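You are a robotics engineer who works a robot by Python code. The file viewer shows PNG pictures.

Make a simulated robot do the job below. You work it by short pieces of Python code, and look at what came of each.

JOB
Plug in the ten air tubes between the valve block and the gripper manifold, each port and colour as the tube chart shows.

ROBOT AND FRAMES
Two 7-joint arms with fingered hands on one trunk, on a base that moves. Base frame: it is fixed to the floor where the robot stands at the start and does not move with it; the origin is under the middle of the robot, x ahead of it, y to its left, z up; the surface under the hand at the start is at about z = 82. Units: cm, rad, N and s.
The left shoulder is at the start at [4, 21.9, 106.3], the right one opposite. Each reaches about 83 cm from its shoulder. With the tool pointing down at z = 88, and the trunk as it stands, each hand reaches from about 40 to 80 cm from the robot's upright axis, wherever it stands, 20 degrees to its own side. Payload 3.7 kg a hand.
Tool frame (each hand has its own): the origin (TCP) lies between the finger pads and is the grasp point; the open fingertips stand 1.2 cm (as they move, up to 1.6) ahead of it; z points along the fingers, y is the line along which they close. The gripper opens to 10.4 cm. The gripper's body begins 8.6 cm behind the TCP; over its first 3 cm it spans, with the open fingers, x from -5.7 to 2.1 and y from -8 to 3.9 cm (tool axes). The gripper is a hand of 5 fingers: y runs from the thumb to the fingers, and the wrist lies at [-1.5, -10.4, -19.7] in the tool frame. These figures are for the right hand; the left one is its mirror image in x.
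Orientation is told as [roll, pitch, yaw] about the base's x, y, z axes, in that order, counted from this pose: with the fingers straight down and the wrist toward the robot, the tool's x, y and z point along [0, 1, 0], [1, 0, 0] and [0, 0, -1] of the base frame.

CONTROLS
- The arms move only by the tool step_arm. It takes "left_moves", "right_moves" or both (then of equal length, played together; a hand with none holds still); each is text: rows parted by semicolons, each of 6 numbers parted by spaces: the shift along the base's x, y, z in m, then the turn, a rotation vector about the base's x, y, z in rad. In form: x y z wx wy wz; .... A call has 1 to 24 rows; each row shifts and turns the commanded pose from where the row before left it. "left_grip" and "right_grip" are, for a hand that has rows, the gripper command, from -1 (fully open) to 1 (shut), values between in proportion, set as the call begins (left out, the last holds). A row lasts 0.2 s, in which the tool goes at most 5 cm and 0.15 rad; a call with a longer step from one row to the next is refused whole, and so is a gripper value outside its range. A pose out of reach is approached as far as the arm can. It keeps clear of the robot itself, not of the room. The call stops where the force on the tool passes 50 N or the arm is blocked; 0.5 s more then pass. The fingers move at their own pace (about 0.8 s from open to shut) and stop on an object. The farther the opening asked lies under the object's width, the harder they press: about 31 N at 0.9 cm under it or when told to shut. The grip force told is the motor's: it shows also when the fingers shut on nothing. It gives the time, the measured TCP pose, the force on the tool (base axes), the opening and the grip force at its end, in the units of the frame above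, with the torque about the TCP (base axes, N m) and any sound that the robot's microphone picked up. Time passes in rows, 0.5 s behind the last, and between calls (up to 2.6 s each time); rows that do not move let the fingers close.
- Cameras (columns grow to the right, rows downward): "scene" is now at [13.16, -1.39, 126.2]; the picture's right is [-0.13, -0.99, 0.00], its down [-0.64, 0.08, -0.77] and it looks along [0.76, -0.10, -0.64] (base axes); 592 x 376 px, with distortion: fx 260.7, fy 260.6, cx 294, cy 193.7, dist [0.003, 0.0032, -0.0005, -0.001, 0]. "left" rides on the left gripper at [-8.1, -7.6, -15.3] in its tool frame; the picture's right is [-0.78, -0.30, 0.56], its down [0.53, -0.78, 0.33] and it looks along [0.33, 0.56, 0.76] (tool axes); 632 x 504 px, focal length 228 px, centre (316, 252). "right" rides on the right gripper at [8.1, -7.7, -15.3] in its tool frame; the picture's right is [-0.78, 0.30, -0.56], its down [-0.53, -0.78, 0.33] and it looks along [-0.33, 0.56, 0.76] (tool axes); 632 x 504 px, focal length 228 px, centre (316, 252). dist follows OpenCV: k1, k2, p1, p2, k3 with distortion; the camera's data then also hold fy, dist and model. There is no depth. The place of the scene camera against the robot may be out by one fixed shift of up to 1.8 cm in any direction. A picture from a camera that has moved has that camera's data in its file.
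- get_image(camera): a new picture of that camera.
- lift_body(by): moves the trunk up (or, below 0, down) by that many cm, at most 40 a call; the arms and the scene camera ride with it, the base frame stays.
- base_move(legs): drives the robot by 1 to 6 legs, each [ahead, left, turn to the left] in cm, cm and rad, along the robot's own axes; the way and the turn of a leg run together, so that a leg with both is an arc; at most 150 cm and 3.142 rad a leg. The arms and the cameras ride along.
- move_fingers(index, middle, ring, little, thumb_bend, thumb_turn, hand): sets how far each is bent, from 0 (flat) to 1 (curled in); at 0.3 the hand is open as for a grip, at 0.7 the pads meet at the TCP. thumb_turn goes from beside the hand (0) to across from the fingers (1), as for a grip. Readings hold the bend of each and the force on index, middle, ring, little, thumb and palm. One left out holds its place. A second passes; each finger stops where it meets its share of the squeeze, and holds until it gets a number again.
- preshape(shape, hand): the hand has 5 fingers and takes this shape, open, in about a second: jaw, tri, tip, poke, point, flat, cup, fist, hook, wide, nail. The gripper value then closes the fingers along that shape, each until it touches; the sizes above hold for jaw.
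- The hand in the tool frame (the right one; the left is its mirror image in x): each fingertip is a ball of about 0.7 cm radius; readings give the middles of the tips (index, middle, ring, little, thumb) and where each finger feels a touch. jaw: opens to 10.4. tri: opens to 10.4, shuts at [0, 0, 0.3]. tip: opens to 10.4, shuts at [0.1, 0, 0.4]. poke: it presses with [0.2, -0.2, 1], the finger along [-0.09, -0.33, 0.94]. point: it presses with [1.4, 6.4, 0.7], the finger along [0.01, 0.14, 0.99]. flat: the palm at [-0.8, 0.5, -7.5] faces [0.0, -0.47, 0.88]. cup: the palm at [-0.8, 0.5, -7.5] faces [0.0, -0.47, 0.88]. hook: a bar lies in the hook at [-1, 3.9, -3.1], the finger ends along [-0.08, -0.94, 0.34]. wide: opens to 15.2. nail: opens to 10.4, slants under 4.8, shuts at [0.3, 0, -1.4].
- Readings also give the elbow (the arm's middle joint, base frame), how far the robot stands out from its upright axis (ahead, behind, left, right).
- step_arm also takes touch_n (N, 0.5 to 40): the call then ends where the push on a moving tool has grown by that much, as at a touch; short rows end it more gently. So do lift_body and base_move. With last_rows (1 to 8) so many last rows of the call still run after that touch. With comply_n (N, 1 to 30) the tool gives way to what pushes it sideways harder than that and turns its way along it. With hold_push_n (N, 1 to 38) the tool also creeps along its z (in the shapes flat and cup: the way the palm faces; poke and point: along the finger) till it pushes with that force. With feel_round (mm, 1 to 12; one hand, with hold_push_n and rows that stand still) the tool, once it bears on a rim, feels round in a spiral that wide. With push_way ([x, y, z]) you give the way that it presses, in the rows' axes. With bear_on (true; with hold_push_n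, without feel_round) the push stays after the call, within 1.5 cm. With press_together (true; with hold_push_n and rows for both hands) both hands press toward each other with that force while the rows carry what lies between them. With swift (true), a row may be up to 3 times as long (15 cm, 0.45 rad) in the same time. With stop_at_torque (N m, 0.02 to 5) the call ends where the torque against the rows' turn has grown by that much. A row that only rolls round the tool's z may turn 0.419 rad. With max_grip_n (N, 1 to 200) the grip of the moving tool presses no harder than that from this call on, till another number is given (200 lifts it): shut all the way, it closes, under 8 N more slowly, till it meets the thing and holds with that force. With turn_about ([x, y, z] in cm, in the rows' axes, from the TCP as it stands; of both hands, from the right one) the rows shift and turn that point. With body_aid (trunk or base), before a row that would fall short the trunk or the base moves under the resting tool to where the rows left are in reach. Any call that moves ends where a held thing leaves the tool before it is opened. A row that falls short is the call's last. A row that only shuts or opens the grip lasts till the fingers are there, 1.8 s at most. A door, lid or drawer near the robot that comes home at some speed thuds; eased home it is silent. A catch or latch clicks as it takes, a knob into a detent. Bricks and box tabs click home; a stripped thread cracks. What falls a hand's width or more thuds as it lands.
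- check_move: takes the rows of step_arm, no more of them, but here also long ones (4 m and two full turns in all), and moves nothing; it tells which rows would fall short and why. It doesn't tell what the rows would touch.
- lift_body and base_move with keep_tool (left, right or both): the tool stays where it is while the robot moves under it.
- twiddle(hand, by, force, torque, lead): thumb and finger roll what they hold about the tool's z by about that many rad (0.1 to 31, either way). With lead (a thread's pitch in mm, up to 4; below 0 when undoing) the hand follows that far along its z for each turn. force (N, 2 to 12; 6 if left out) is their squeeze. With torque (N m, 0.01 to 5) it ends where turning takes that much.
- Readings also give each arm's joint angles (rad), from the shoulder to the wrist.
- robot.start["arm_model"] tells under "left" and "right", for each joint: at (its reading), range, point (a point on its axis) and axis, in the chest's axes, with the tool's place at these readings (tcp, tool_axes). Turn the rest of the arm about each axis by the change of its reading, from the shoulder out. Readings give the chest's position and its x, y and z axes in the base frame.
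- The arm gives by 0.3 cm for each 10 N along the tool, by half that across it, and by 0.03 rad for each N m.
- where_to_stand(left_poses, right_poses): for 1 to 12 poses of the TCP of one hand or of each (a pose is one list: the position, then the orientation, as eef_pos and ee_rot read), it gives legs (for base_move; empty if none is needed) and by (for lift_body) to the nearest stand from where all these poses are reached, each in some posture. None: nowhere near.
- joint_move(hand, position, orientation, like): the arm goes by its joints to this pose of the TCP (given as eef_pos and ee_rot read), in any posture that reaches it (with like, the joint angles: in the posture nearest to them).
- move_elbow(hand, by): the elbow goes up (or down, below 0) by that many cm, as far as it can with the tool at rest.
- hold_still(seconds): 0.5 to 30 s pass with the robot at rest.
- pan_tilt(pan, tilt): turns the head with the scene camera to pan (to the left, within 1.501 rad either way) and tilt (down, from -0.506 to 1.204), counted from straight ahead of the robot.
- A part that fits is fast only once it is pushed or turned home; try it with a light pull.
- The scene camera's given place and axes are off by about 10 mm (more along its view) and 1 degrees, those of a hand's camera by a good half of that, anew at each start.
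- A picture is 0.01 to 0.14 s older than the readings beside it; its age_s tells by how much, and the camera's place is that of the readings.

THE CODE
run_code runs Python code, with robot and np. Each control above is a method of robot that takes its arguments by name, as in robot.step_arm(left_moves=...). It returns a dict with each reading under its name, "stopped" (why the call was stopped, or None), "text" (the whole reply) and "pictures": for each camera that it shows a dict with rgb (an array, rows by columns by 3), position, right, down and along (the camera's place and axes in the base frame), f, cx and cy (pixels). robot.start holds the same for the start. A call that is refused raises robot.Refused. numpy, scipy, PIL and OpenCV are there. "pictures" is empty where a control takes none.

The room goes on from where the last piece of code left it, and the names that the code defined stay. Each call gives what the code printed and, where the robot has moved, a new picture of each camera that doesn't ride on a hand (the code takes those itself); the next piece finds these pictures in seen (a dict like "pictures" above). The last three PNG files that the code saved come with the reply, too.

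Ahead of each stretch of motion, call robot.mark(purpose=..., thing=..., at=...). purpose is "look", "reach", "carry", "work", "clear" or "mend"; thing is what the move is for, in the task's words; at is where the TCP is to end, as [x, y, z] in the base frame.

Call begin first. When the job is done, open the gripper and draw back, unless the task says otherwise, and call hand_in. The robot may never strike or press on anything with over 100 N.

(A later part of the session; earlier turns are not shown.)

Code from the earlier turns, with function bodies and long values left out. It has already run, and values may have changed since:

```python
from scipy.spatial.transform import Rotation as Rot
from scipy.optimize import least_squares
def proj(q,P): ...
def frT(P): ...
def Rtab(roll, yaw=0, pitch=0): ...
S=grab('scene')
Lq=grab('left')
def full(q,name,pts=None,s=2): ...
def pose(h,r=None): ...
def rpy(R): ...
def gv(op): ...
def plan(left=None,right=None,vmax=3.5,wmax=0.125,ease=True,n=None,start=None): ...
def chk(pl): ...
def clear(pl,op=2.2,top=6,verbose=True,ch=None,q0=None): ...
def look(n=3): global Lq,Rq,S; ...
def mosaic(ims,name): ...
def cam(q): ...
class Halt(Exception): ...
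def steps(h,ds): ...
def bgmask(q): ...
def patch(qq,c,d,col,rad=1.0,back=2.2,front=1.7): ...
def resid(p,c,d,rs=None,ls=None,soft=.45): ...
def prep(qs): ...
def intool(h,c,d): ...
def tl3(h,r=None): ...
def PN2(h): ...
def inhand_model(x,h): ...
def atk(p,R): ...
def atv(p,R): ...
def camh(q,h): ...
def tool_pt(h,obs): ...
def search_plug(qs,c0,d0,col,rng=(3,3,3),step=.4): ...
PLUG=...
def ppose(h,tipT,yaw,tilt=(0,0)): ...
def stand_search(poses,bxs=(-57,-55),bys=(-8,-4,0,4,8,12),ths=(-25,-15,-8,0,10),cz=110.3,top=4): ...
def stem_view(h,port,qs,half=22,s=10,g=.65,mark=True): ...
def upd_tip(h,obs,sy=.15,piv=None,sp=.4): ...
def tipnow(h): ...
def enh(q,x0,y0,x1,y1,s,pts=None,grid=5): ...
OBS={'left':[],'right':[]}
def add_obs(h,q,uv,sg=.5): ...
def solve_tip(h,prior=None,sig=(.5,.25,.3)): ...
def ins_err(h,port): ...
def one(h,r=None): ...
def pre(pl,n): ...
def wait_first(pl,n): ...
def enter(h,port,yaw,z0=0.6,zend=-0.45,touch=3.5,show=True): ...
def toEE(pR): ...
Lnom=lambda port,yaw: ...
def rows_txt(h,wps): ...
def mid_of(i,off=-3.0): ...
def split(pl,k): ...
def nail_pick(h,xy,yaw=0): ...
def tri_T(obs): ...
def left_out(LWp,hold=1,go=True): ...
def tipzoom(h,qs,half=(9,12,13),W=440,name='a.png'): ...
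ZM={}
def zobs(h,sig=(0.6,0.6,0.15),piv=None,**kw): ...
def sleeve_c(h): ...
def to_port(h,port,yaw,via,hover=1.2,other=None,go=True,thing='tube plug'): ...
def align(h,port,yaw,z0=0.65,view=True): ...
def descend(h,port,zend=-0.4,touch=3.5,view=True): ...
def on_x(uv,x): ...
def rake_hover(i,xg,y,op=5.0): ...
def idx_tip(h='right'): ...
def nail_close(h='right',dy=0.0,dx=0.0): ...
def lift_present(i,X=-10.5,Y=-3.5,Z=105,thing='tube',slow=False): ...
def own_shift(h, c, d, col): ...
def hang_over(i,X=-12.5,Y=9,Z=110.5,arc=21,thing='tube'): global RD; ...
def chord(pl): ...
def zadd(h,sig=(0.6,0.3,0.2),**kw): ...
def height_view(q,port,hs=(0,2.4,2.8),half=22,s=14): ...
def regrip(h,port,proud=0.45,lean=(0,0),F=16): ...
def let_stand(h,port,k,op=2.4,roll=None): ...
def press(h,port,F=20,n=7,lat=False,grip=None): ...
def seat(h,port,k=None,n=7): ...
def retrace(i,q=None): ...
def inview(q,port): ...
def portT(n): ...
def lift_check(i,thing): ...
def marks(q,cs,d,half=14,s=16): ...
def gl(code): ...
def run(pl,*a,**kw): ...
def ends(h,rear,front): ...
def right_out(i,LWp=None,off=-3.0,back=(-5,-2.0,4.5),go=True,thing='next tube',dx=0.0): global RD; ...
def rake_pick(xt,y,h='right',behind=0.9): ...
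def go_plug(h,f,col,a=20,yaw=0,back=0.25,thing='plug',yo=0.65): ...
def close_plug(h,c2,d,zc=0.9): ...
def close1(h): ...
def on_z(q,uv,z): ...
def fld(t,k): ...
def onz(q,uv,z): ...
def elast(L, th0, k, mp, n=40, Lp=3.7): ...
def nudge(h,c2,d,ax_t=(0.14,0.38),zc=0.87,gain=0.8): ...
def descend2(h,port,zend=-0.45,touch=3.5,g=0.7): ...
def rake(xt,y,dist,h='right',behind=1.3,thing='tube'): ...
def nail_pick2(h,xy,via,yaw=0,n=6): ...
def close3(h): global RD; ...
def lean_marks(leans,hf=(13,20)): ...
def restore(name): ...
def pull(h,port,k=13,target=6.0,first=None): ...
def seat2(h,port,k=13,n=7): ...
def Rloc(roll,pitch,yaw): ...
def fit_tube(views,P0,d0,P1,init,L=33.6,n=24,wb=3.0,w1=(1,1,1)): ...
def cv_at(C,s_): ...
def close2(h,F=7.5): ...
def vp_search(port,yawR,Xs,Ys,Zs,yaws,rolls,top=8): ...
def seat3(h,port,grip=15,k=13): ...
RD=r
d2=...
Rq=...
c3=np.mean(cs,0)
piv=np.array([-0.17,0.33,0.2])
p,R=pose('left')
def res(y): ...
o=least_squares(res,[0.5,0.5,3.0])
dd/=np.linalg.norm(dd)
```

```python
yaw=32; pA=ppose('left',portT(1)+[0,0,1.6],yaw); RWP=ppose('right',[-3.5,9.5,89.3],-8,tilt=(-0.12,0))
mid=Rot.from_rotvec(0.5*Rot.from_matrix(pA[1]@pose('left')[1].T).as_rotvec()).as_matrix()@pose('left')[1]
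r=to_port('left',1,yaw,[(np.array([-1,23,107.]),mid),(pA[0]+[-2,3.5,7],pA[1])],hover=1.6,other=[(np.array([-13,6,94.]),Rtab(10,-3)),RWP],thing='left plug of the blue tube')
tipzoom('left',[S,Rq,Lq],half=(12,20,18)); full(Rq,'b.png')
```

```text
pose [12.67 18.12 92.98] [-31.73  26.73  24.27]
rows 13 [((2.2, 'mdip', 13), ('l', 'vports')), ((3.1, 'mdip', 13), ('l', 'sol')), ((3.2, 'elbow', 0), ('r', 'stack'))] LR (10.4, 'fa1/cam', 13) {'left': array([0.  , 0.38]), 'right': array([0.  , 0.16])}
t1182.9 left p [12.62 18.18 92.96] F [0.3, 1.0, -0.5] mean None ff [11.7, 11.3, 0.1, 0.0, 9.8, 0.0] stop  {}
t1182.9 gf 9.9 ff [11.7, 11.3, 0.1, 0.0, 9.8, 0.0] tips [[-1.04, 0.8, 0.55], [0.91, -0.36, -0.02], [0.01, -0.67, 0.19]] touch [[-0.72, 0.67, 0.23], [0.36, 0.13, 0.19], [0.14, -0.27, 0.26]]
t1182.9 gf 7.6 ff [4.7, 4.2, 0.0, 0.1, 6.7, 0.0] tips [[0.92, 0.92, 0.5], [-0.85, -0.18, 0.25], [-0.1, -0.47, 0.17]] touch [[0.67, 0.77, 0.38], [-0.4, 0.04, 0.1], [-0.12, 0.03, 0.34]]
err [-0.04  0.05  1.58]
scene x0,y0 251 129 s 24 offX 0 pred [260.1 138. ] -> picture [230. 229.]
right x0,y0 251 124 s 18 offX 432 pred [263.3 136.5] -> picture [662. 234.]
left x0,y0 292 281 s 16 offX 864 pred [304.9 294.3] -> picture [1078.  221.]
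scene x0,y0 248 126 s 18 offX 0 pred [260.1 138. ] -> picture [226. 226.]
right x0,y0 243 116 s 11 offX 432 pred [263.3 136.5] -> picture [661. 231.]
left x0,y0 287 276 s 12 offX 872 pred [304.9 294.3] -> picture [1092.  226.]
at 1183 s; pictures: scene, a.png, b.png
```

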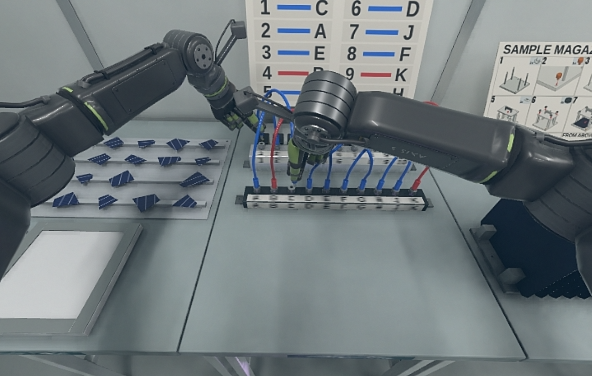

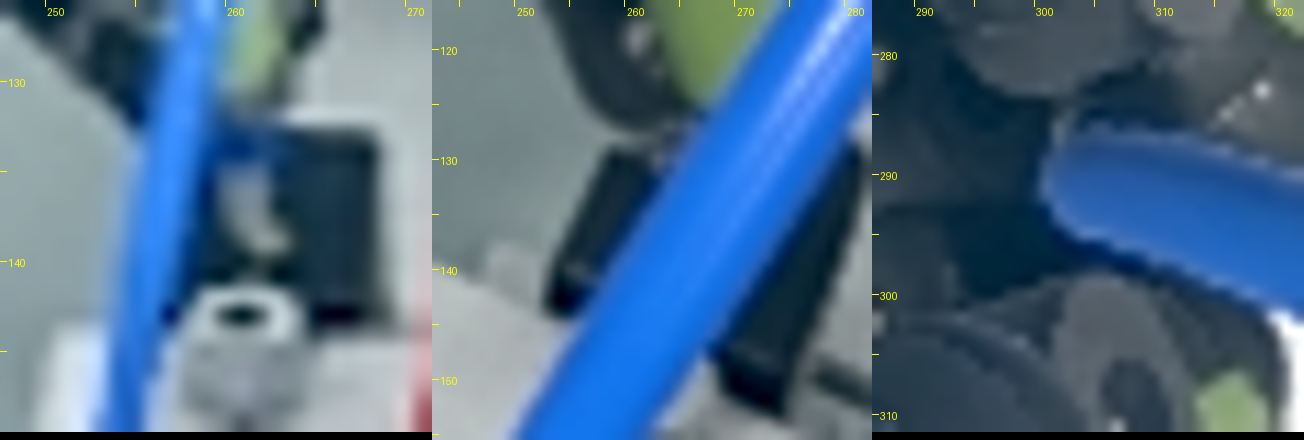

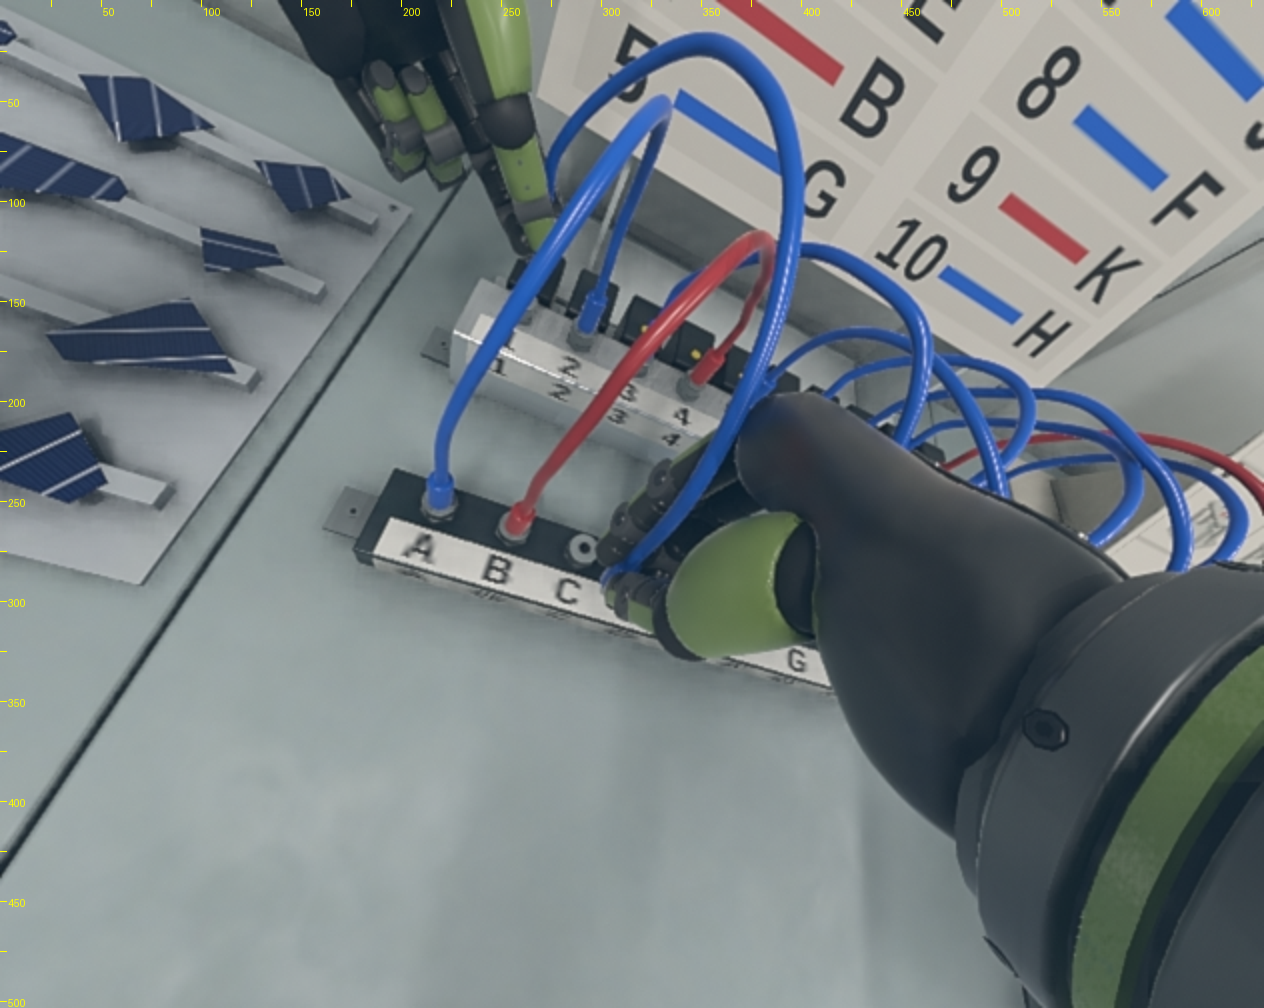

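```python
zobs('left',sig=(0.4,0.4,0.25),piv=piv,scene=(246,212,0.5)); print(ins_err('left',1),pose('left')[1]@PLUG['left']['d'])
e=ins_err('left',1); pL,RL=pose('left')
pl=plan(left=[(pL+[-e[0]*0.5,-e[1],1.05-e[2]],RL)],right=[ppose('right',[-3.5,10,89.3],-22,tilt=(-0.12,0))]); clear(pl,top=3)
r=run(pl,hold=1,show=False); print(tl3('left')); print(tl3('right')); print(ins_err('left',1))
look(3); prep([S,Lq,Rq]); tipzoom('left',[S,Rq],half=(10,16,18))
```

```text
left tip [0.85 1.53 2.37] sd [0.13 0.37 0.13] d [0.38 0.45 0.81] res [-0.2  0.1 -0.7 -0.1  0.2] | world [13.08 17.8  90.08]
[ 0.07 -0.2   1.72] [ 0.05 -0.1  -0.99]
rows 2 [((1.6, 'mdip', 2), ('l', 'vports')), ((2.4, 'mdip', 2), ('l', 'sol')), ((3.0, 'mdip', 2), ('l', 'valve'))] LR (7.7, 'fa1/cam', 2) {'left': array([0.  , 0.82]), 'right': array([0.  , 0.54])}
t1184.0 gf 10.1 ff [11.7, 11.3, 0.0, 0.1, 9.8, 0.0] tips [[-1.04, 0.8, 0.55], [0.91, -0.36, -0.02], [0.01, -0.67, 0.19]] touch [[-0.78, 0.67, 0.15], [0.41, 0.05, 0.14], [0.12, -0.3, 0.23]]
t1184.0 gf 7.6 ff [4.6, 4.2, 0.0, 0.0, 6.4, 0.1] tips [[0.92, 0.92, 0.5], [-0.85, -0.18, 0.25], [-0.1, -0.47, 0.17]] touch [[0.69, 0.83, 0.44], [-0.34, 0.12, 0.14], [-0.12, 0.03, 0.37]]
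[ 0.17 -0.05  1.06]
scene x0,y0 251 129 s 22 offX 0 pred [260.6 139.3] -> picture [223. 237.]
right x0,y0 213 120 s 13 offX 440 pred [229.  136.3] -> picture [654. 219.]
at 1184 s; pictures: scene, a.png
```

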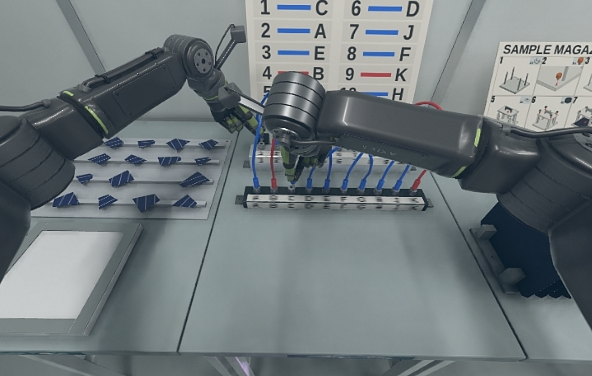

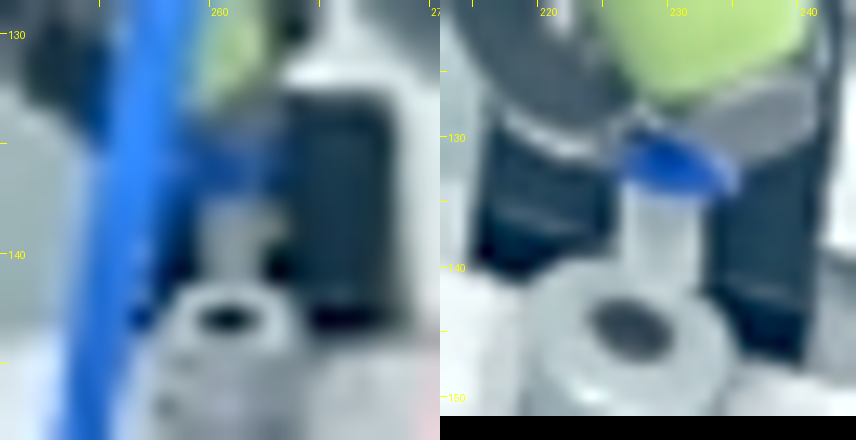

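```python
def zobsL(h,L,sL=0.15,piv=None,**kw):
    zobs(h,sig=(0.6,0.6,0.6),piv=piv,**kw); pv=PLUG[h]['piv']
    def f_(t): return np.concatenate([(proj(o,t)[0]-uv)/sg for o,uv,sg in OBS[h]]+[[(np.linalg.norm(t-pv)-L)/sL]])
    s=least_squares(f_,PLUG[h]['tip']); t=s.x; PLUG[h].update(tip=t,d=(t-pv)/np.linalg.norm(t-pv)); print('L-fit',t,PLUG[h]['d'],np.linalg.norm(t-pv).round(2),s.fun.round(1))
for L in (2.55,2.95,2.75):
    zobsL('left',L,0.05,piv=piv,scene=(232,262,0.6),right=(660,258,0.4)); print(L,ins_err('left',1),pose('left')[1]@PLUG['left']['d'])
for q in (S,Rq):
    _,x0,y0,s,off=ZM[q['cam']]; uv=proj(cam(q),frT(portT(1)))[0]; print(q['cam'],np.round([(uv[0]-x0+.5)*s+off,(uv[1]-y0+.5)*s]))
enh(Lq,270,255,350,335,10).save('b.png')
```

```text
left tip [0.99 1.46 2.61] sd [0.06 0.44 0.2 ] d [0.4  0.39 0.83] res [-0.1 -0.   0.  -0.   0.2 -0.1  0.4] | world [13.02 17.86 89.2 ]
L-fit [1.03 0.94 2.37] [0.47 0.24 0.85] 2.55 [-0.5 -0.6  0.1  0.1  0.1]
2.55 [-0.41 -0.15  1.23] [-0.18 -0.14 -0.97]
left tip [1.01 1.14 2.47] sd [0.05 0.44 0.2 ] d [0.44 0.3  0.84] res [-0.3 -0.4  0.1  0.1 -0.   0.3  0.2] | world [12.77 17.86 89.44]
L-fit [0.98 1.52 2.64] [0.39 0.41 0.83] 2.95 [-0.  0.  0. -0. -0.]
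2.95 [ 0.06 -0.14  0.79] [ 0.   -0.12 -0.99]
left tip [0.98 1.52 2.64] sd [0.06 0.44 0.2 ] d [0.39 0.4  0.83] res [-0.  0.  0. -0.  0. -0. -0.] | world [13.07 17.87 89.15]
L-fit [1.   1.25 2.51] [0.43 0.33 0.84] 2.75 [-0.3 -0.3  0.   0.1  0. ]
2.75 [-0.16 -0.14  1.  ] [-0.08 -0.13 -0.99]
scene [225. 322.]
right [632. 330.]
at 1184 s; pictures: b.png
```

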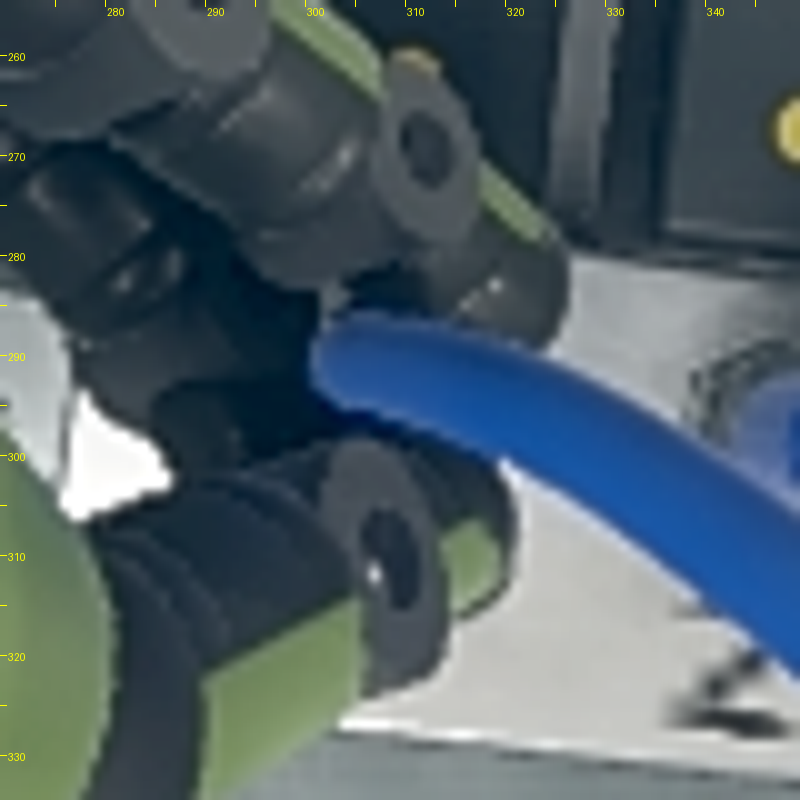

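```python
zobsL('left',2.9,0.05,piv=piv,scene=(232,262,0.6),right=(660,258,0.4))
p,R=pose('left'); dw=R@PLUG['left']['d']; ax=np.cross(dw,[0,-0.02,-1]); R2=Rot.from_rotvec(ax).as_matrix()@R
tgt=portT(1)+[0,0,0.55]-R2@PLUG['left']['tip']
pl=plan(left=[(tgt,R2)],n=2); clear(pl,top=3)
robot.mark(purpose='work',thing='blue tube plug into valve port 1',at=list(frT(tgt+[0,0,-1.6])))
r=run(pl,hold=1,show=False); print(ins_err('left',1)); print(tl3('left'))
look(3); prep([S,Lq,Rq]); tipzoom('left',[S,Rq],half=(10,16,18))
```

```text
left tip [1.   1.34 2.56] sd [0.05 0.44 0.2 ] d [0.41 0.36 0.84] res [-0.2 -0.1  0.   0.  -0.   0.2  0.1] | world [12.93 17.86 89.29]
L-fit [0.99 1.46 2.61] [0.4  0.39 0.83] 2.9 [-0.1 -0.   0.   0.   0. ]
rows 2 [((1.4, 'mdip', 2), ('l', 'vports')), ((2.3, 'mdip', 2), ('l', 'sol')), ((2.9, 'mdip', 2), ('l', 'valve'))] LR (6.1, 'fa1/cam', 2) {'left': array([0.  , 0.79]), 'right': array([0.  , 0.53])}
[-0.01 -0.06  0.5 ]
t1185.1 gf 10.2 ff [11.6, 11.3, 0.1, 0.0, 9.7, 0.0] tips [[-1.04, 0.8, 0.55], [0.91, -0.36, -0.02], [0.01, -0.67, 0.19]] touch [[-0.87, 0.72, 0.14], [0.38, 0.09, 0.19], [-0.02, -0.3, 0.19]]
scene x0,y0 251 132 s 22 offX 0 pred [261.3 141.6] -> picture [237. 221.]
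right x0,y0 213 126 s 13 offX 440 pred [228.8 142.1] -> picture [652. 215.]
at 1185 s; pictures: scene, a.png
```

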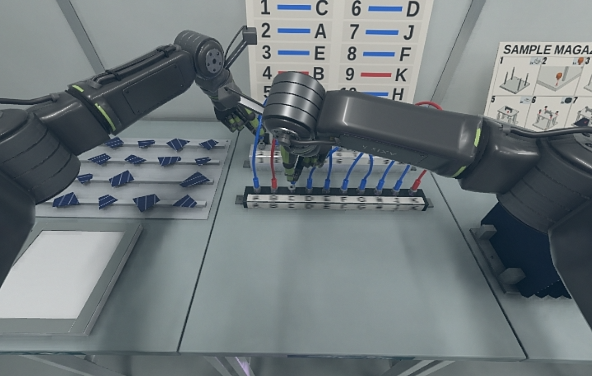

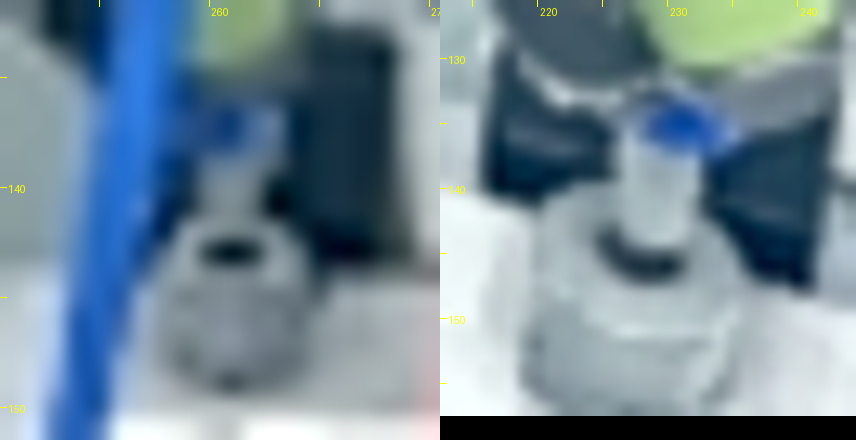

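```python
e=ins_err('left',1)
r=run(steps('left',[[-e[0],-e[1]+0.03,-0.15],[0,0,-0.25],[0,0,-0.25],[0,0,-0.25],[0,0,-0.15]]),touch_n=3.5,show=False); one('left',r); print(ins_err('left',1)); print(tl3('left'))
look(3); prep([S,Lq,Rq]); tipzoom('left',[S,Rq],half=(10,16,18))
```

```text
t1186.7 left p [12.59 18.01 91.25] F [-0.5, 0.1, 0.0] mean None ff [11.8, 11.6, 0.1, 0.1, 10.0, 0.1] stop stopped in row 5 (left hand): the force on the tool changed  {}
[-0.09 -0.16 -0.23]
t1186.7 gf 10.0 ff [11.8, 11.6, 0.1, 0.1, 10.0, 0.1] tips [[-1.04, 0.8, 0.55], [0.91, -0.36, -0.02], [0.01, -0.67, 0.19]] touch [[-0.79, 0.7, 0.36], [0.39, 0.06, 0.19], [0.12, -0.2, 0.24]]
scene x0,y0 252 134 s 22 offX 0 pred [261.8 144.1] -> picture [227. 233.]
right x0,y0 213 132 s 13 offX 440 pred [229.2 147.6] -> picture [657. 209.]
at 1187 s; pictures: scene, a.png
```

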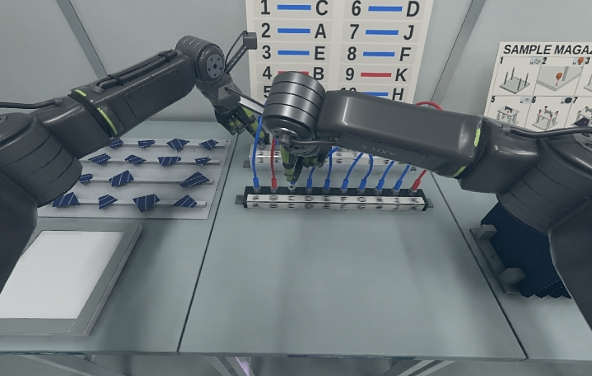

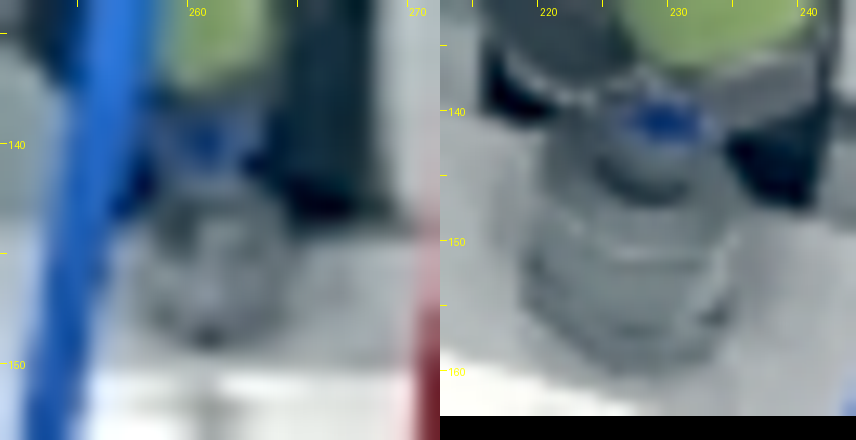

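```python
r=press('left',1,F=20,n=7,lat=True,grip=12); print(r.get('heard'))
ok=None
if r.get('heard')=='snap': ok=pull('left',1,13); print(ok)
look(3); prep([S,Lq,Rq])
mosaic([height_view(q,1,hs=(0,0.4,2.4),half=hf,s=s) for q,hf,s in ((Rq,22,10),(Lq,22,10),(S,14,15)) if inview(q,1)],'a.png'); print(tl3('right'))
```

```text
t1188.4 left p [12.74 18.17 89.98] F [-2.9, -0.1, 12.7] mean [-1.35, -0.6, 11.72] ff [13.0, 12.9, 0.0, 0.0, 14.7, 0.0] stop  {'heard': 'snap'}
err [ 0.09 -0.02 -1.5 ]
t1188.4 gf 11.4 ff [13.0, 12.9, 0.0, 0.0, 14.7, 0.0] tips [[-1.03, 0.73, 0.54], [1.0, -0.61, -0.14], [0.03, -0.83, 0.35]] touch [[-0.74, 0.52, 0.3], [0.42, -0.04, 0.13], [0.02, -0.41, 0.19]]
snap
t1189.5 left p [12.71 18.13 90.21] F [-1.6, -2.2, -8.1] mean [-1.33, -1.22, -7.0] ff [11.9, 11.3, 0.0, 0.0, 11.5, 0.0] stop  {}
  dz 1.52 rose 0.23 mean -7.0 t1189.5 gf 12.1 ff [11.9, 11.3, 0.0, 0.0, 11.5, 0.0] tips [[-1.02, 0.77, 0.64], [0.99, -0.41, 0.02], [-0.02, -0.61, 0.19]] touch [[-0.65, 0.73, 0.17], [0.38, 0.01, 0.08], [0.15, -0.21, 0.13]]
True
t1189.5 gf 10.3 ff [7.3, 10.7, 0.0, 0.0, 9.9, 0.0] tips [[1.02, 0.87, 0.62], [-0.94, -0.42, 0.2], [0.16, -0.47, 0.34]] touch [[0.7, 0.92, 0.35], [-0.27, 0.18, 0.2], [-0.13, -0.11, 0.46]]
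at 1190 s; pictures: scene, a.png
```

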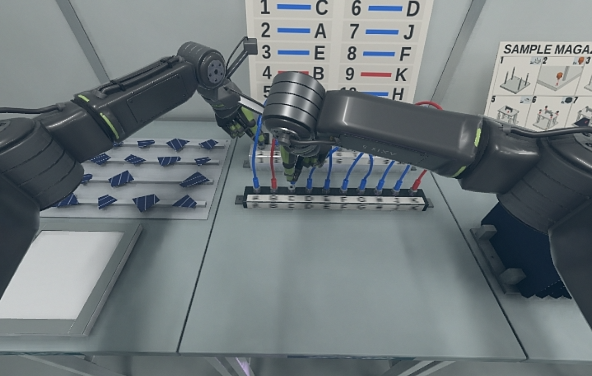

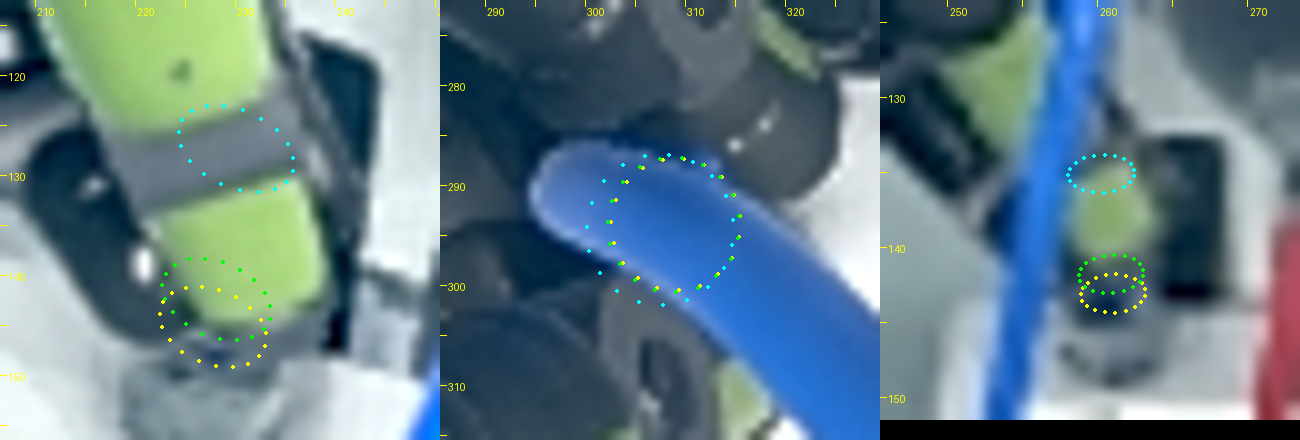

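```python
p,R=pose('left'); xh=R[:,0]*[1,1,0]; xh/=np.linalg.norm(xh)
robot.mark(purpose='clear',thing='blue tube plug seated in valve port 1',at=list(frT(p+0.4*xh)))
try: r=run(steps('left',[[0,0,-0.3],0.15*xh,0.25*xh,[0,0,0]]),show=False,left_grip=gv(3.2))
except Halt as e: print('halt',e)
one('left'); print(tl3('left'),RD['left_bend']); print(tl3('right'))
look(2); prep([S,Lq,Rq])
mosaic([height_view(q,1,hs=(0,0.4,2.4),half=hf,s=s) for q,hf,s in ((Rq,22,10),(Lq,22,10),(S,14,15)) if inview(q,1)],'a.png'); tipzoom('right',[S,Rq],half=(12,16,20),name='b.png')
```

```text
t1190.8 left p [12.42 18.53 90.35] F [-0.1, 1.3, -1.1] mean None ff [0.1, 0.1, 0.0, 0.0, 0.0, 0.0] stop  {}
t1190.8 gf 0.1 ff [0.1, 0.1, 0.0, 0.0, 0.0, 0.0] tips [[-0.92, 2.34, 0.23], [0.9, 2.25, 0.44], [-0.02, -2.35, 0.34]] touch [] [0.57, 0.58, 0.96, 0.97, 0.57, 1.0]
t1190.8 gf 10.2 ff [7.3, 10.6, 0.0, 0.0, 9.9, 0.0] tips [[1.02, 0.87, 0.62], [-0.94, -0.42, 0.2], [0.16, -0.47, 0.34]] touch [[0.72, 0.83, 0.37], [-0.25, 0.22, 0.15], [-0.02, -0.13, 0.44]]
scene x0,y0 279 175 s 18 offX 0 pred [291.  186.6] -> picture [224. 218.]
right x0,y0 279 278 s 11 offX 432 pred [298.9 297.9] -> picture [657. 224.]
at 1191 s; pictures: scene, a.png, b.png
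```

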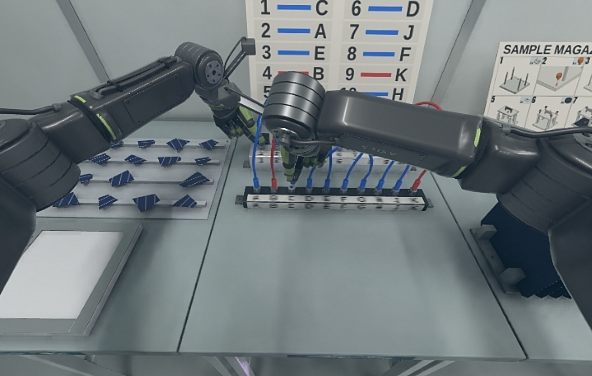

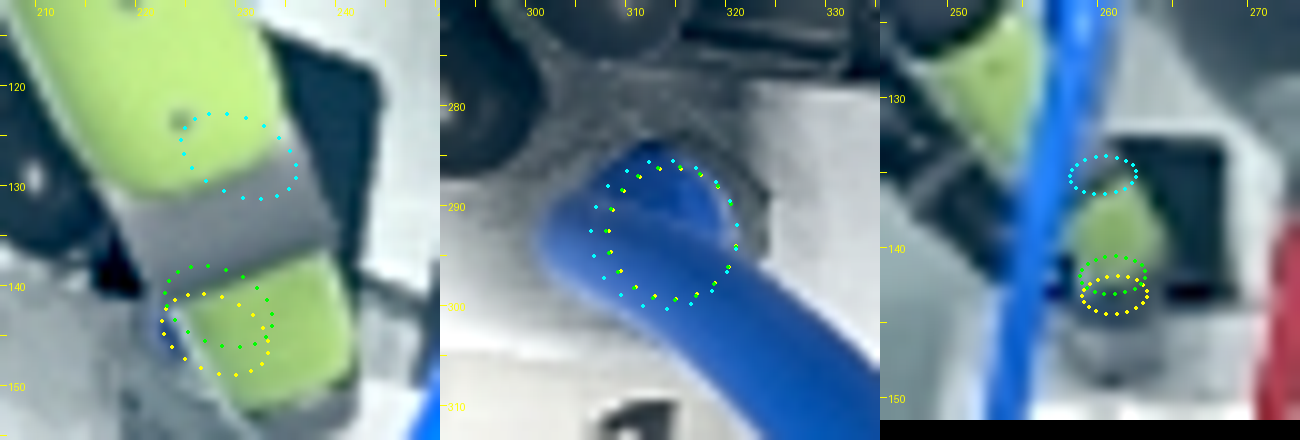

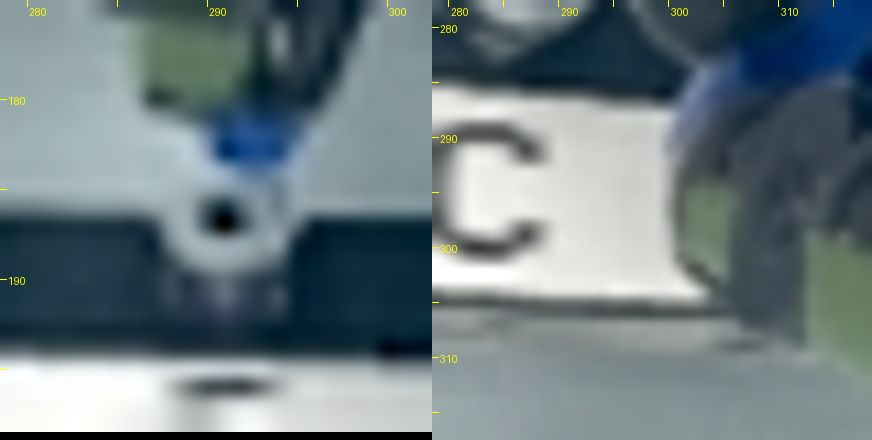

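```python
VPC=(np.array([-8,34,93.5]),Rtab(-6,-28))
p0,R0=pose('left')
pl=plan(left=[(p0+[0,2,2.0],R0),(p0+[-2,11,5.5],Rloc(-30,15,12)),(np.array([1,35,97.]),Rloc(-17,4,-10)),VPC]); o=clear(pl,op=3.4,top=4); chk(pl)
if o[0]['LR'][0]>2.5:
    robot.mark(purpose='clear',thing='plug seated in valve port 1',at=list(frT(VPC[0])))
    r=run(pl,hold=1,show=False); one('left',r); print(tl3('right'))
    look(3); prep([S,Lq,Rq]); tipzoom('right',[S,Lq,Rq],half=(10,16,16)); full(Lq,'b.png')
```

```text
rows 13 [((0.2, 'mdip', 0), ('l', 'vports')), ((0.6, 'mdip', 0), ('l', 'sol')), ((1.0, 'mdip', 0), ('l', 'valve')), ((3.9, 'imcp', 0), ('l', 'chart'))] LR (6.3, 'fa1/cam', 0) {'left': array([0.  , 0.52]), 'right': array([0.  , 0.53])}
t1193.9 left p [-8.02 34.19 93.57] F [0.0, -0.6, 0.2] mean None ff [0.1, 0.0, 0.1, 0.1, 0.1, 0.1] stop  {}
t1193.9 gf 10.2 ff [7.5, 10.7, 0.1, 0.0, 10.0, 0.0] tips [[1.02, 0.87, 0.62], [-0.94, -0.42, 0.2], [0.16, -0.47, 0.34]] touch [[0.7, 0.93, 0.39], [-0.32, 0.23, 0.14], [-0.05, -0.1, 0.4]]
scene x0,y0 281 176 s 22 offX 0 pred [291.4 185.9] -> picture [239. 228.]
left x0,y0 419 80 s 13 offX 440 pred [434.6  96.3] -> picture [649. 218.]
right x0,y0 283 282 s 13 offX 856 pred [298.9 297.9] -> picture [1069.  214.]
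at 1194 s; pictures: scene, a.png, b.png
```

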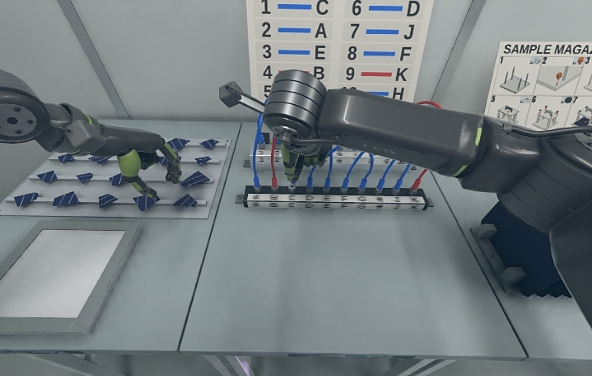

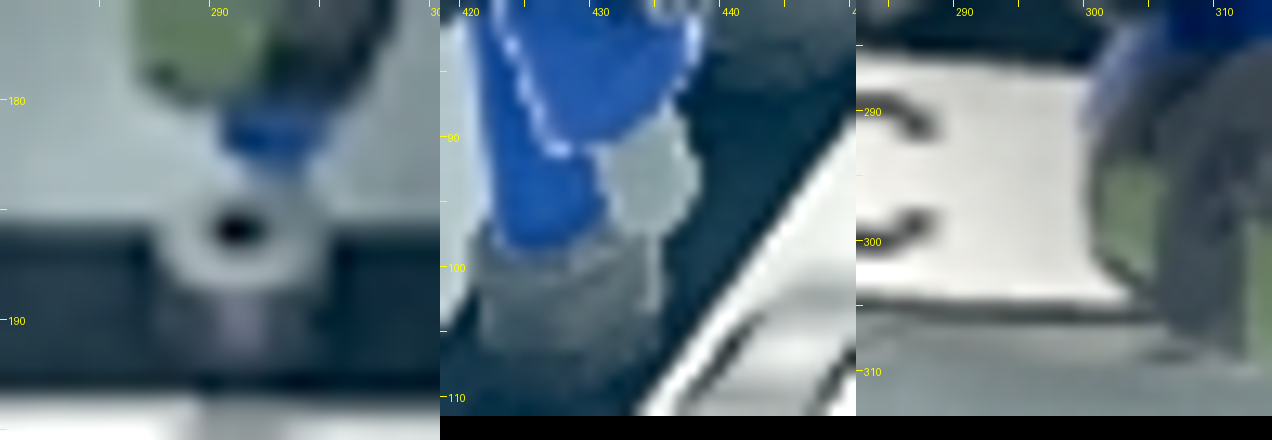

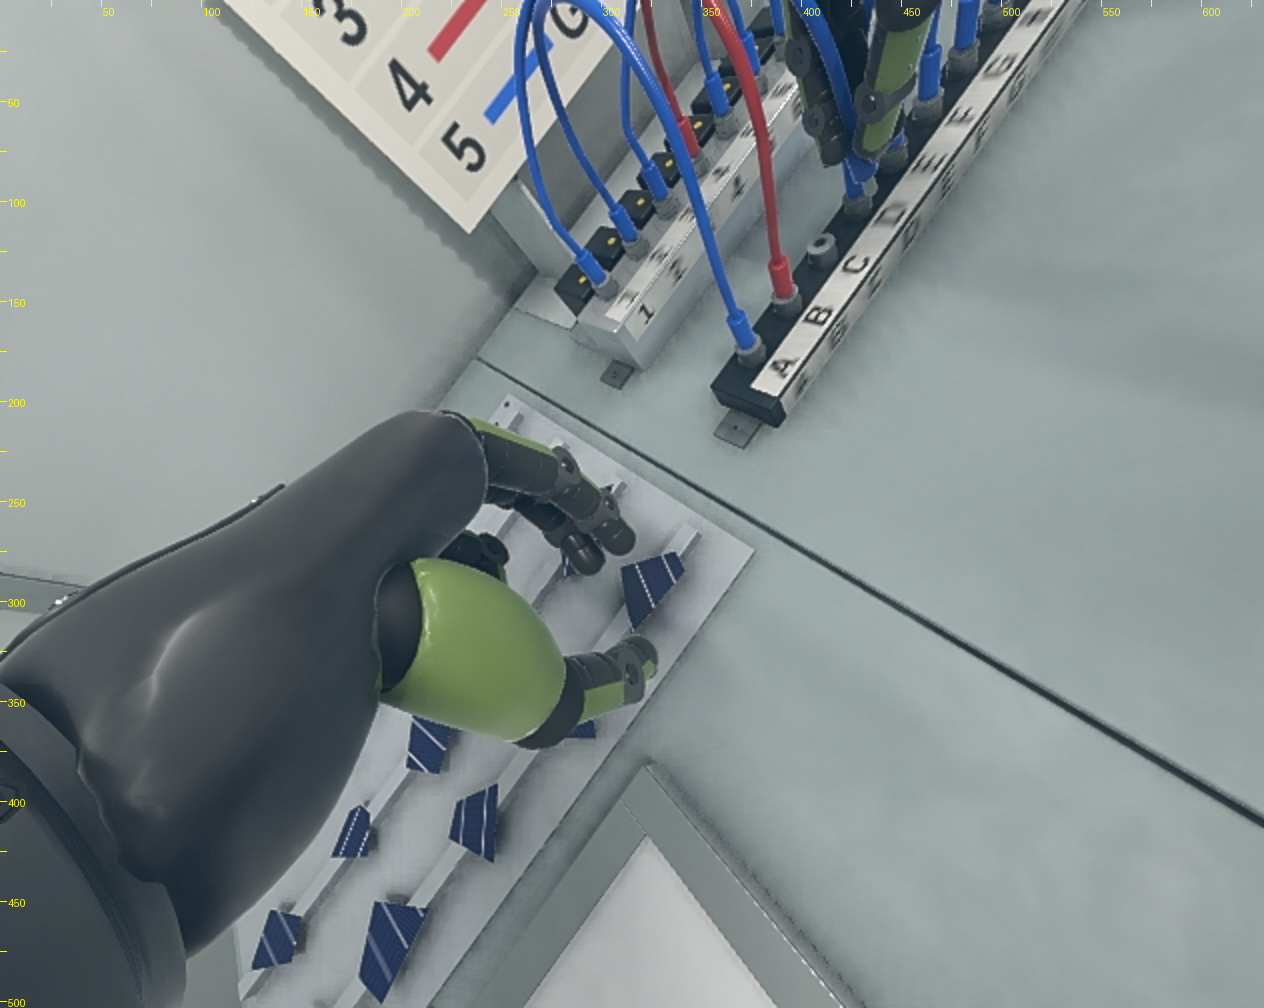

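```python
zobs('right',scene=(285,225,0.8),left=(660,195,0.4),sig=(0.6,0.6,0.25))
P=portT('C')
r=to_port('right','C',-22,[ppose('right',P+[-1.4,0,2.2],-22,tilt=(-0.05,0))],hover=0.8,thing='right plug of the blue tube')
```

```text
right tip [-0.75  0.48  3.41] sd [0.11 0.15 0.11] d [-0.3   0.01  0.95] res [-0.4  0.1 -0.  -0.1 -0.5  0.5  0.2] | world [-3.41  9.67 89.25]
pose [-0.54  9.87 90.06] [ 17.71   0.52 -21.92]
rows 2 [((2.7, 'mdip', 2), ('r', 'mports')), ((4.1, 'mdip', 2), ('r', 'man')), ((6.5, 'mdip', 2), ('r', 'table'))] LR (12.9, 'cam/cam', 0) {'left': array([0.  , 0.52]), 'right': array([0.  , 0.53])}
t1194.9 right p [-0.66  9.84 90.11] F [-0.7, 0.3, 0.3] mean None ff [7.3, 10.8, 0.0, 0.0, 10.0, 0.1] stop  {}
t1194.9 gf 0.1 ff [0.0, 0.0, 0.0, 0.0, 0.0, 0.0] tips [[-0.99, 2.25, 0.39], [0.9, 2.25, 0.44], [-0.02, -2.35, 0.34]] touch []
t1194.9 gf 10.3 ff [7.3, 10.8, 0.0, 0.0, 10.0, 0.1] tips [[1.02, 0.87, 0.62], [-0.94, -0.42, 0.2], [0.16, -0.47, 0.34]] touch [[0.69, 0.96, 0.34], [-0.3, 0.13, 0.12], [-0.1, -0.08, 0.38]]
err [-0.13 -0.04  0.85]
scene x0,y0 283 175 s 24 offX 0 pred [292.  183.8] -> picture [227. 224.]
left x0,y0 398 103 s 18 offX 432 pred [410.  114.8] -> picture [656. 222.]
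right x0,y0 290 283 s 16 offX 864 pred [302.6 296. ] -> picture [1073.  217.]
at 1195 s; pictures: scene, a.png
```

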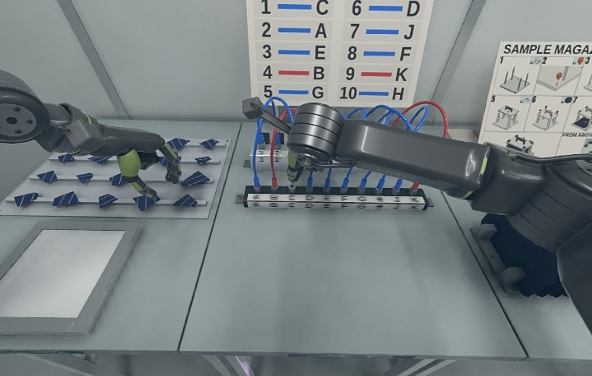

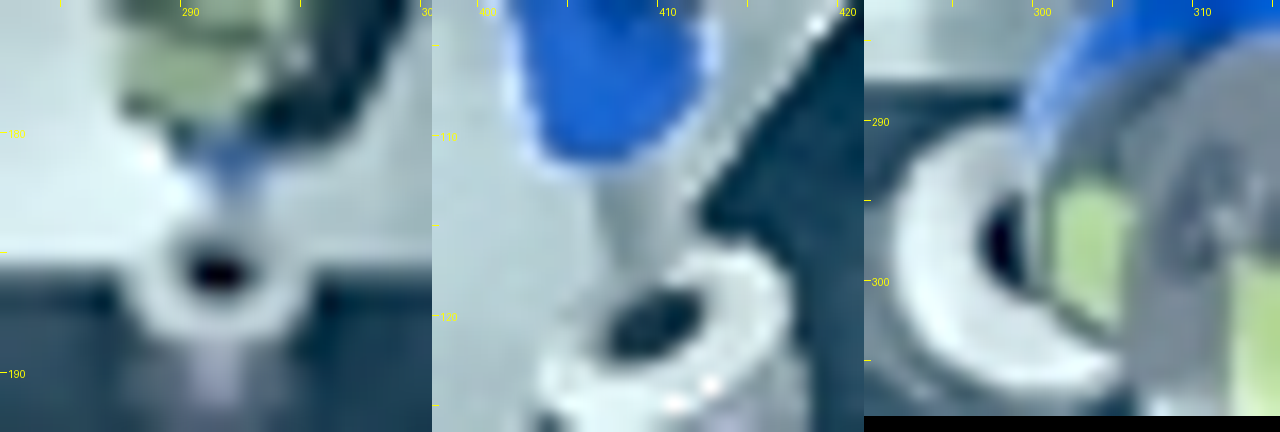

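```python
zobs('right',scene=(230,222,0.7),left=(650,222,0.5),right=(1070,217,0.7)); print(ins_err('right','C'),pose('right')[1]@PLUG['right']['d'])
robot.mark(purpose='work',thing='blue tube plug into manifold port C',at=list(frT(pose('right')[0]+[0,0,-1.9])))
r=descend2('right','C',g=0.9)
```

```text
right tip [-0.75  0.48  3.41] sd [0.07 0.08 0.08] d [-0.29  0.01  0.96] res [-0.2  0.1  0.6  0.  -0.3 -0.6  0.   0.  -0. ] | world [-0.13  9.97 86.63]
[-0.13 -0.03  0.85] [-0.    0.01 -1.  ]
t1196.5 right p [-0.43  9.86 89.38] F [-1.0, -0.5, 1.2] mean None ff [7.6, 10.9, 0.0, 0.1, 10.3, 0.1] stop stopped in row 5 (right hand): the force on the tool changed {}
err [ 0.1  -0.01  0.12]
t1196.5 gf 9.9 ff [7.6, 10.9, 0.0, 0.1, 10.3, 0.1] tips [[1.02, 0.87, 0.62], [-0.94, -0.42, 0.2], [0.16, -0.47, 0.34]] touch [[0.7, 0.89, 0.43], [-0.33, 0.15, 0.2], [-0.15, -0.04, 0.41]]
sleeve rel port [ 0.09 -0.03  3.33]
scene x0,y0 283 176 s 24 offX 0 pred [291.8 185.4] -> picture [223. 237.]
left x0,y0 396 107 s 16 offX 432 pred [409.1 119.8] -> picture [649. 212.]
right x0,y0 287 283 s 15 offX 848 pred [300.9 296.8] -> picture [1065.  215.]
at 1196 s; pictures: scene, a.png
```

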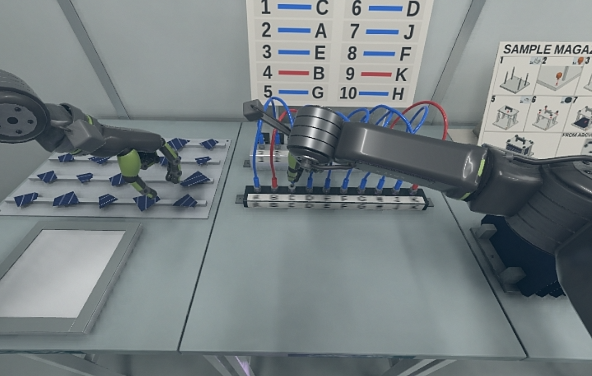

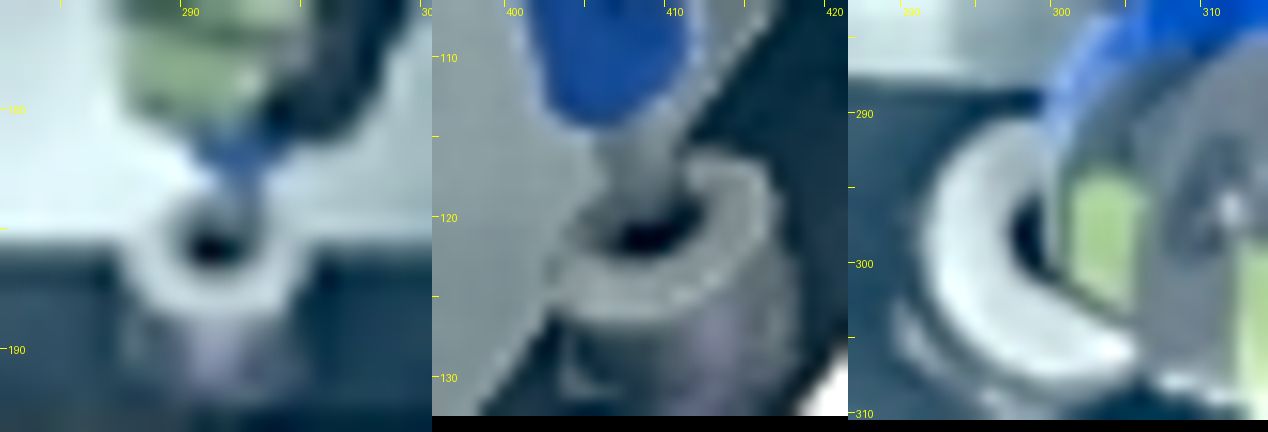

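```python
zobs('right',scene=(241,212,0.5),left=(645,185,0.4),right=(1085,200,0.8)); e=ins_err('right','C'); print(e)
for q in (S,Lq,Rq):
    _,x0,y0,s,off=ZM[q['cam']]; uv=proj(cam(q),frT(portT('C')))[0]; print(q['cam'],np.round([(uv[0]-x0+.5)*s+off,(uv[1]-y0+.5)*s]))
r=run(steps('right',[[0,0,0.1],[-e[0]*1.0,-e[1]*1.1,0],[0,0,0],[0,0,-0.25],[0,0,-0.25],[0,0,-0.25],[0,0,-0.15]]),touch_n=3.5,show=False); one('right',r); print(ins_err('right','C')); print(tl3('right'))
look(3); prep([S,Lq,Rq]); tipzoom('right',[S,Lq,Rq],half=(9,13,14))
```

```text
right tip [-0.8   0.58  3.26] sd [0.07 0.08 0.07] d [-0.32  0.04  0.95] res [-0.4  1.   0.6  0.2 -0.2 -1.4 -0.1  0.2 -1. ] | world [ 0.16  9.86 86.02]
[ 0.16 -0.14  0.25]
scene [222. 254.]
left [662. 228.]
right [1058.  237.]
t1198.5 right p [-0.56  9.9  89.18] F [-0.9, -0.3, 0.0] mean None ff [7.3, 11.2, 0.1, 0.1, 10.4, 0.0] stop stopped in row 7 (right hand): the force on the tool changed {}
[ 0.03 -0.1   0.04]
t1198.5 gf 10.0 ff [7.3, 11.2, 0.1, 0.1, 10.4, 0.0] tips [[1.02, 0.87, 0.62], [-0.94, -0.42, 0.2], [0.16, -0.47, 0.34]] touch [[0.72, 0.91, 0.39], [-0.33, 0.18, 0.22], [-0.13, -0.09, 0.47]]
scene x0,y0 283 177 s 24 offX 0 pred [292.1 185.9] -> picture [231. 225.]
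left x0,y0 397 107 s 16 offX 432 pred [410.1 119.8] -> picture [649. 213.]
right x0,y0 290 280 s 15 offX 848 pred [304.3 294.5] -> picture [1070.  225.]
at 1198 s; pictures: scene, a.png
```

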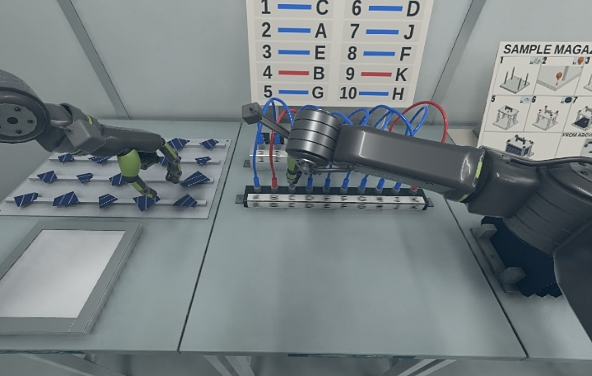

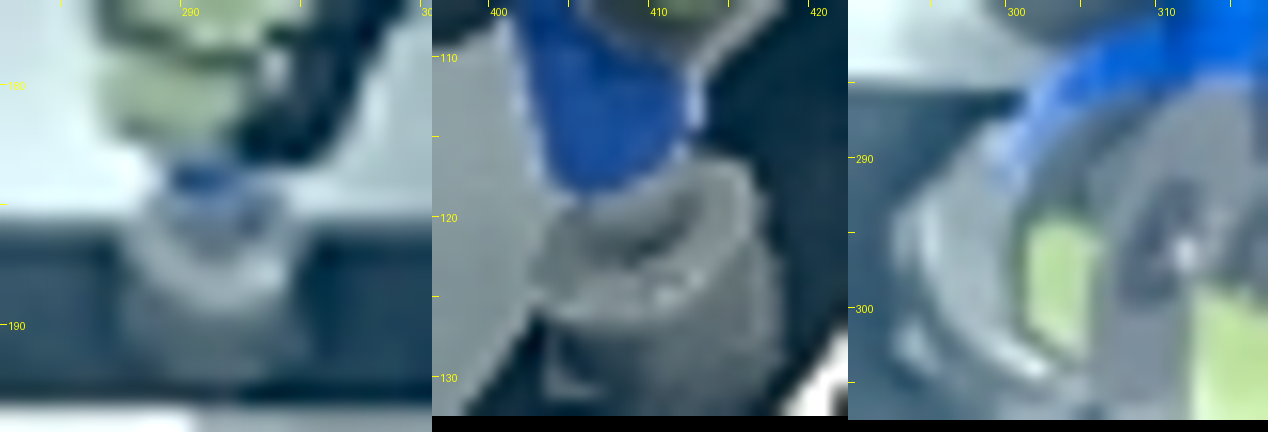

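```python
print(seat3('right','C',grip=13))
```

```text
t1200.1 right p [-0.62 10.12 88.2 ] F [-3.1, 1.0, 13.8] mean [-2.14, -0.3, 10.2] ff [9.4, 11.1, 0.0, 0.1, 15.2, 0.1] stop  {'heard': 'snap'}
err [ 0.02  0.14 -0.92]
t1200.1 gf 12.5 ff [9.4, 11.1, 0.0, 0.1, 15.2, 0.1] tips [[0.98, 0.78, 0.48], [-0.9, -0.64, 0.1], [0.16, -0.47, 0.34]] touch [[0.79, 0.95, 0.12], [-0.38, -0.03, 0.11], [0.06, -0.1, 0.28]]
t1201.2 right p [-0.6  10.03 88.2 ] F [-2.6, 0.3, -8.9] mean [-1.99, 0.62, -7.25] ff [7.6, 11.2, 0.0, 0.0, 12.4, 0.0] stop  {}
  dz 1.60 rose 0.00 mean -7.2 t1201.2 gf 12.6 ff [7.6, 11.2, 0.0, 0.0, 12.4, 0.0] tips [[0.98, 0.78, 0.48], [-0.9, -0.64, 0.1], [0.16, -0.47, 0.34]] touch [[0.74, 0.94, 0.22], [-0.43, 0.1, 0.2], [-0.1, -0.09, 0.39]]
True
at 1201 s; pictures: scene, a.png
```

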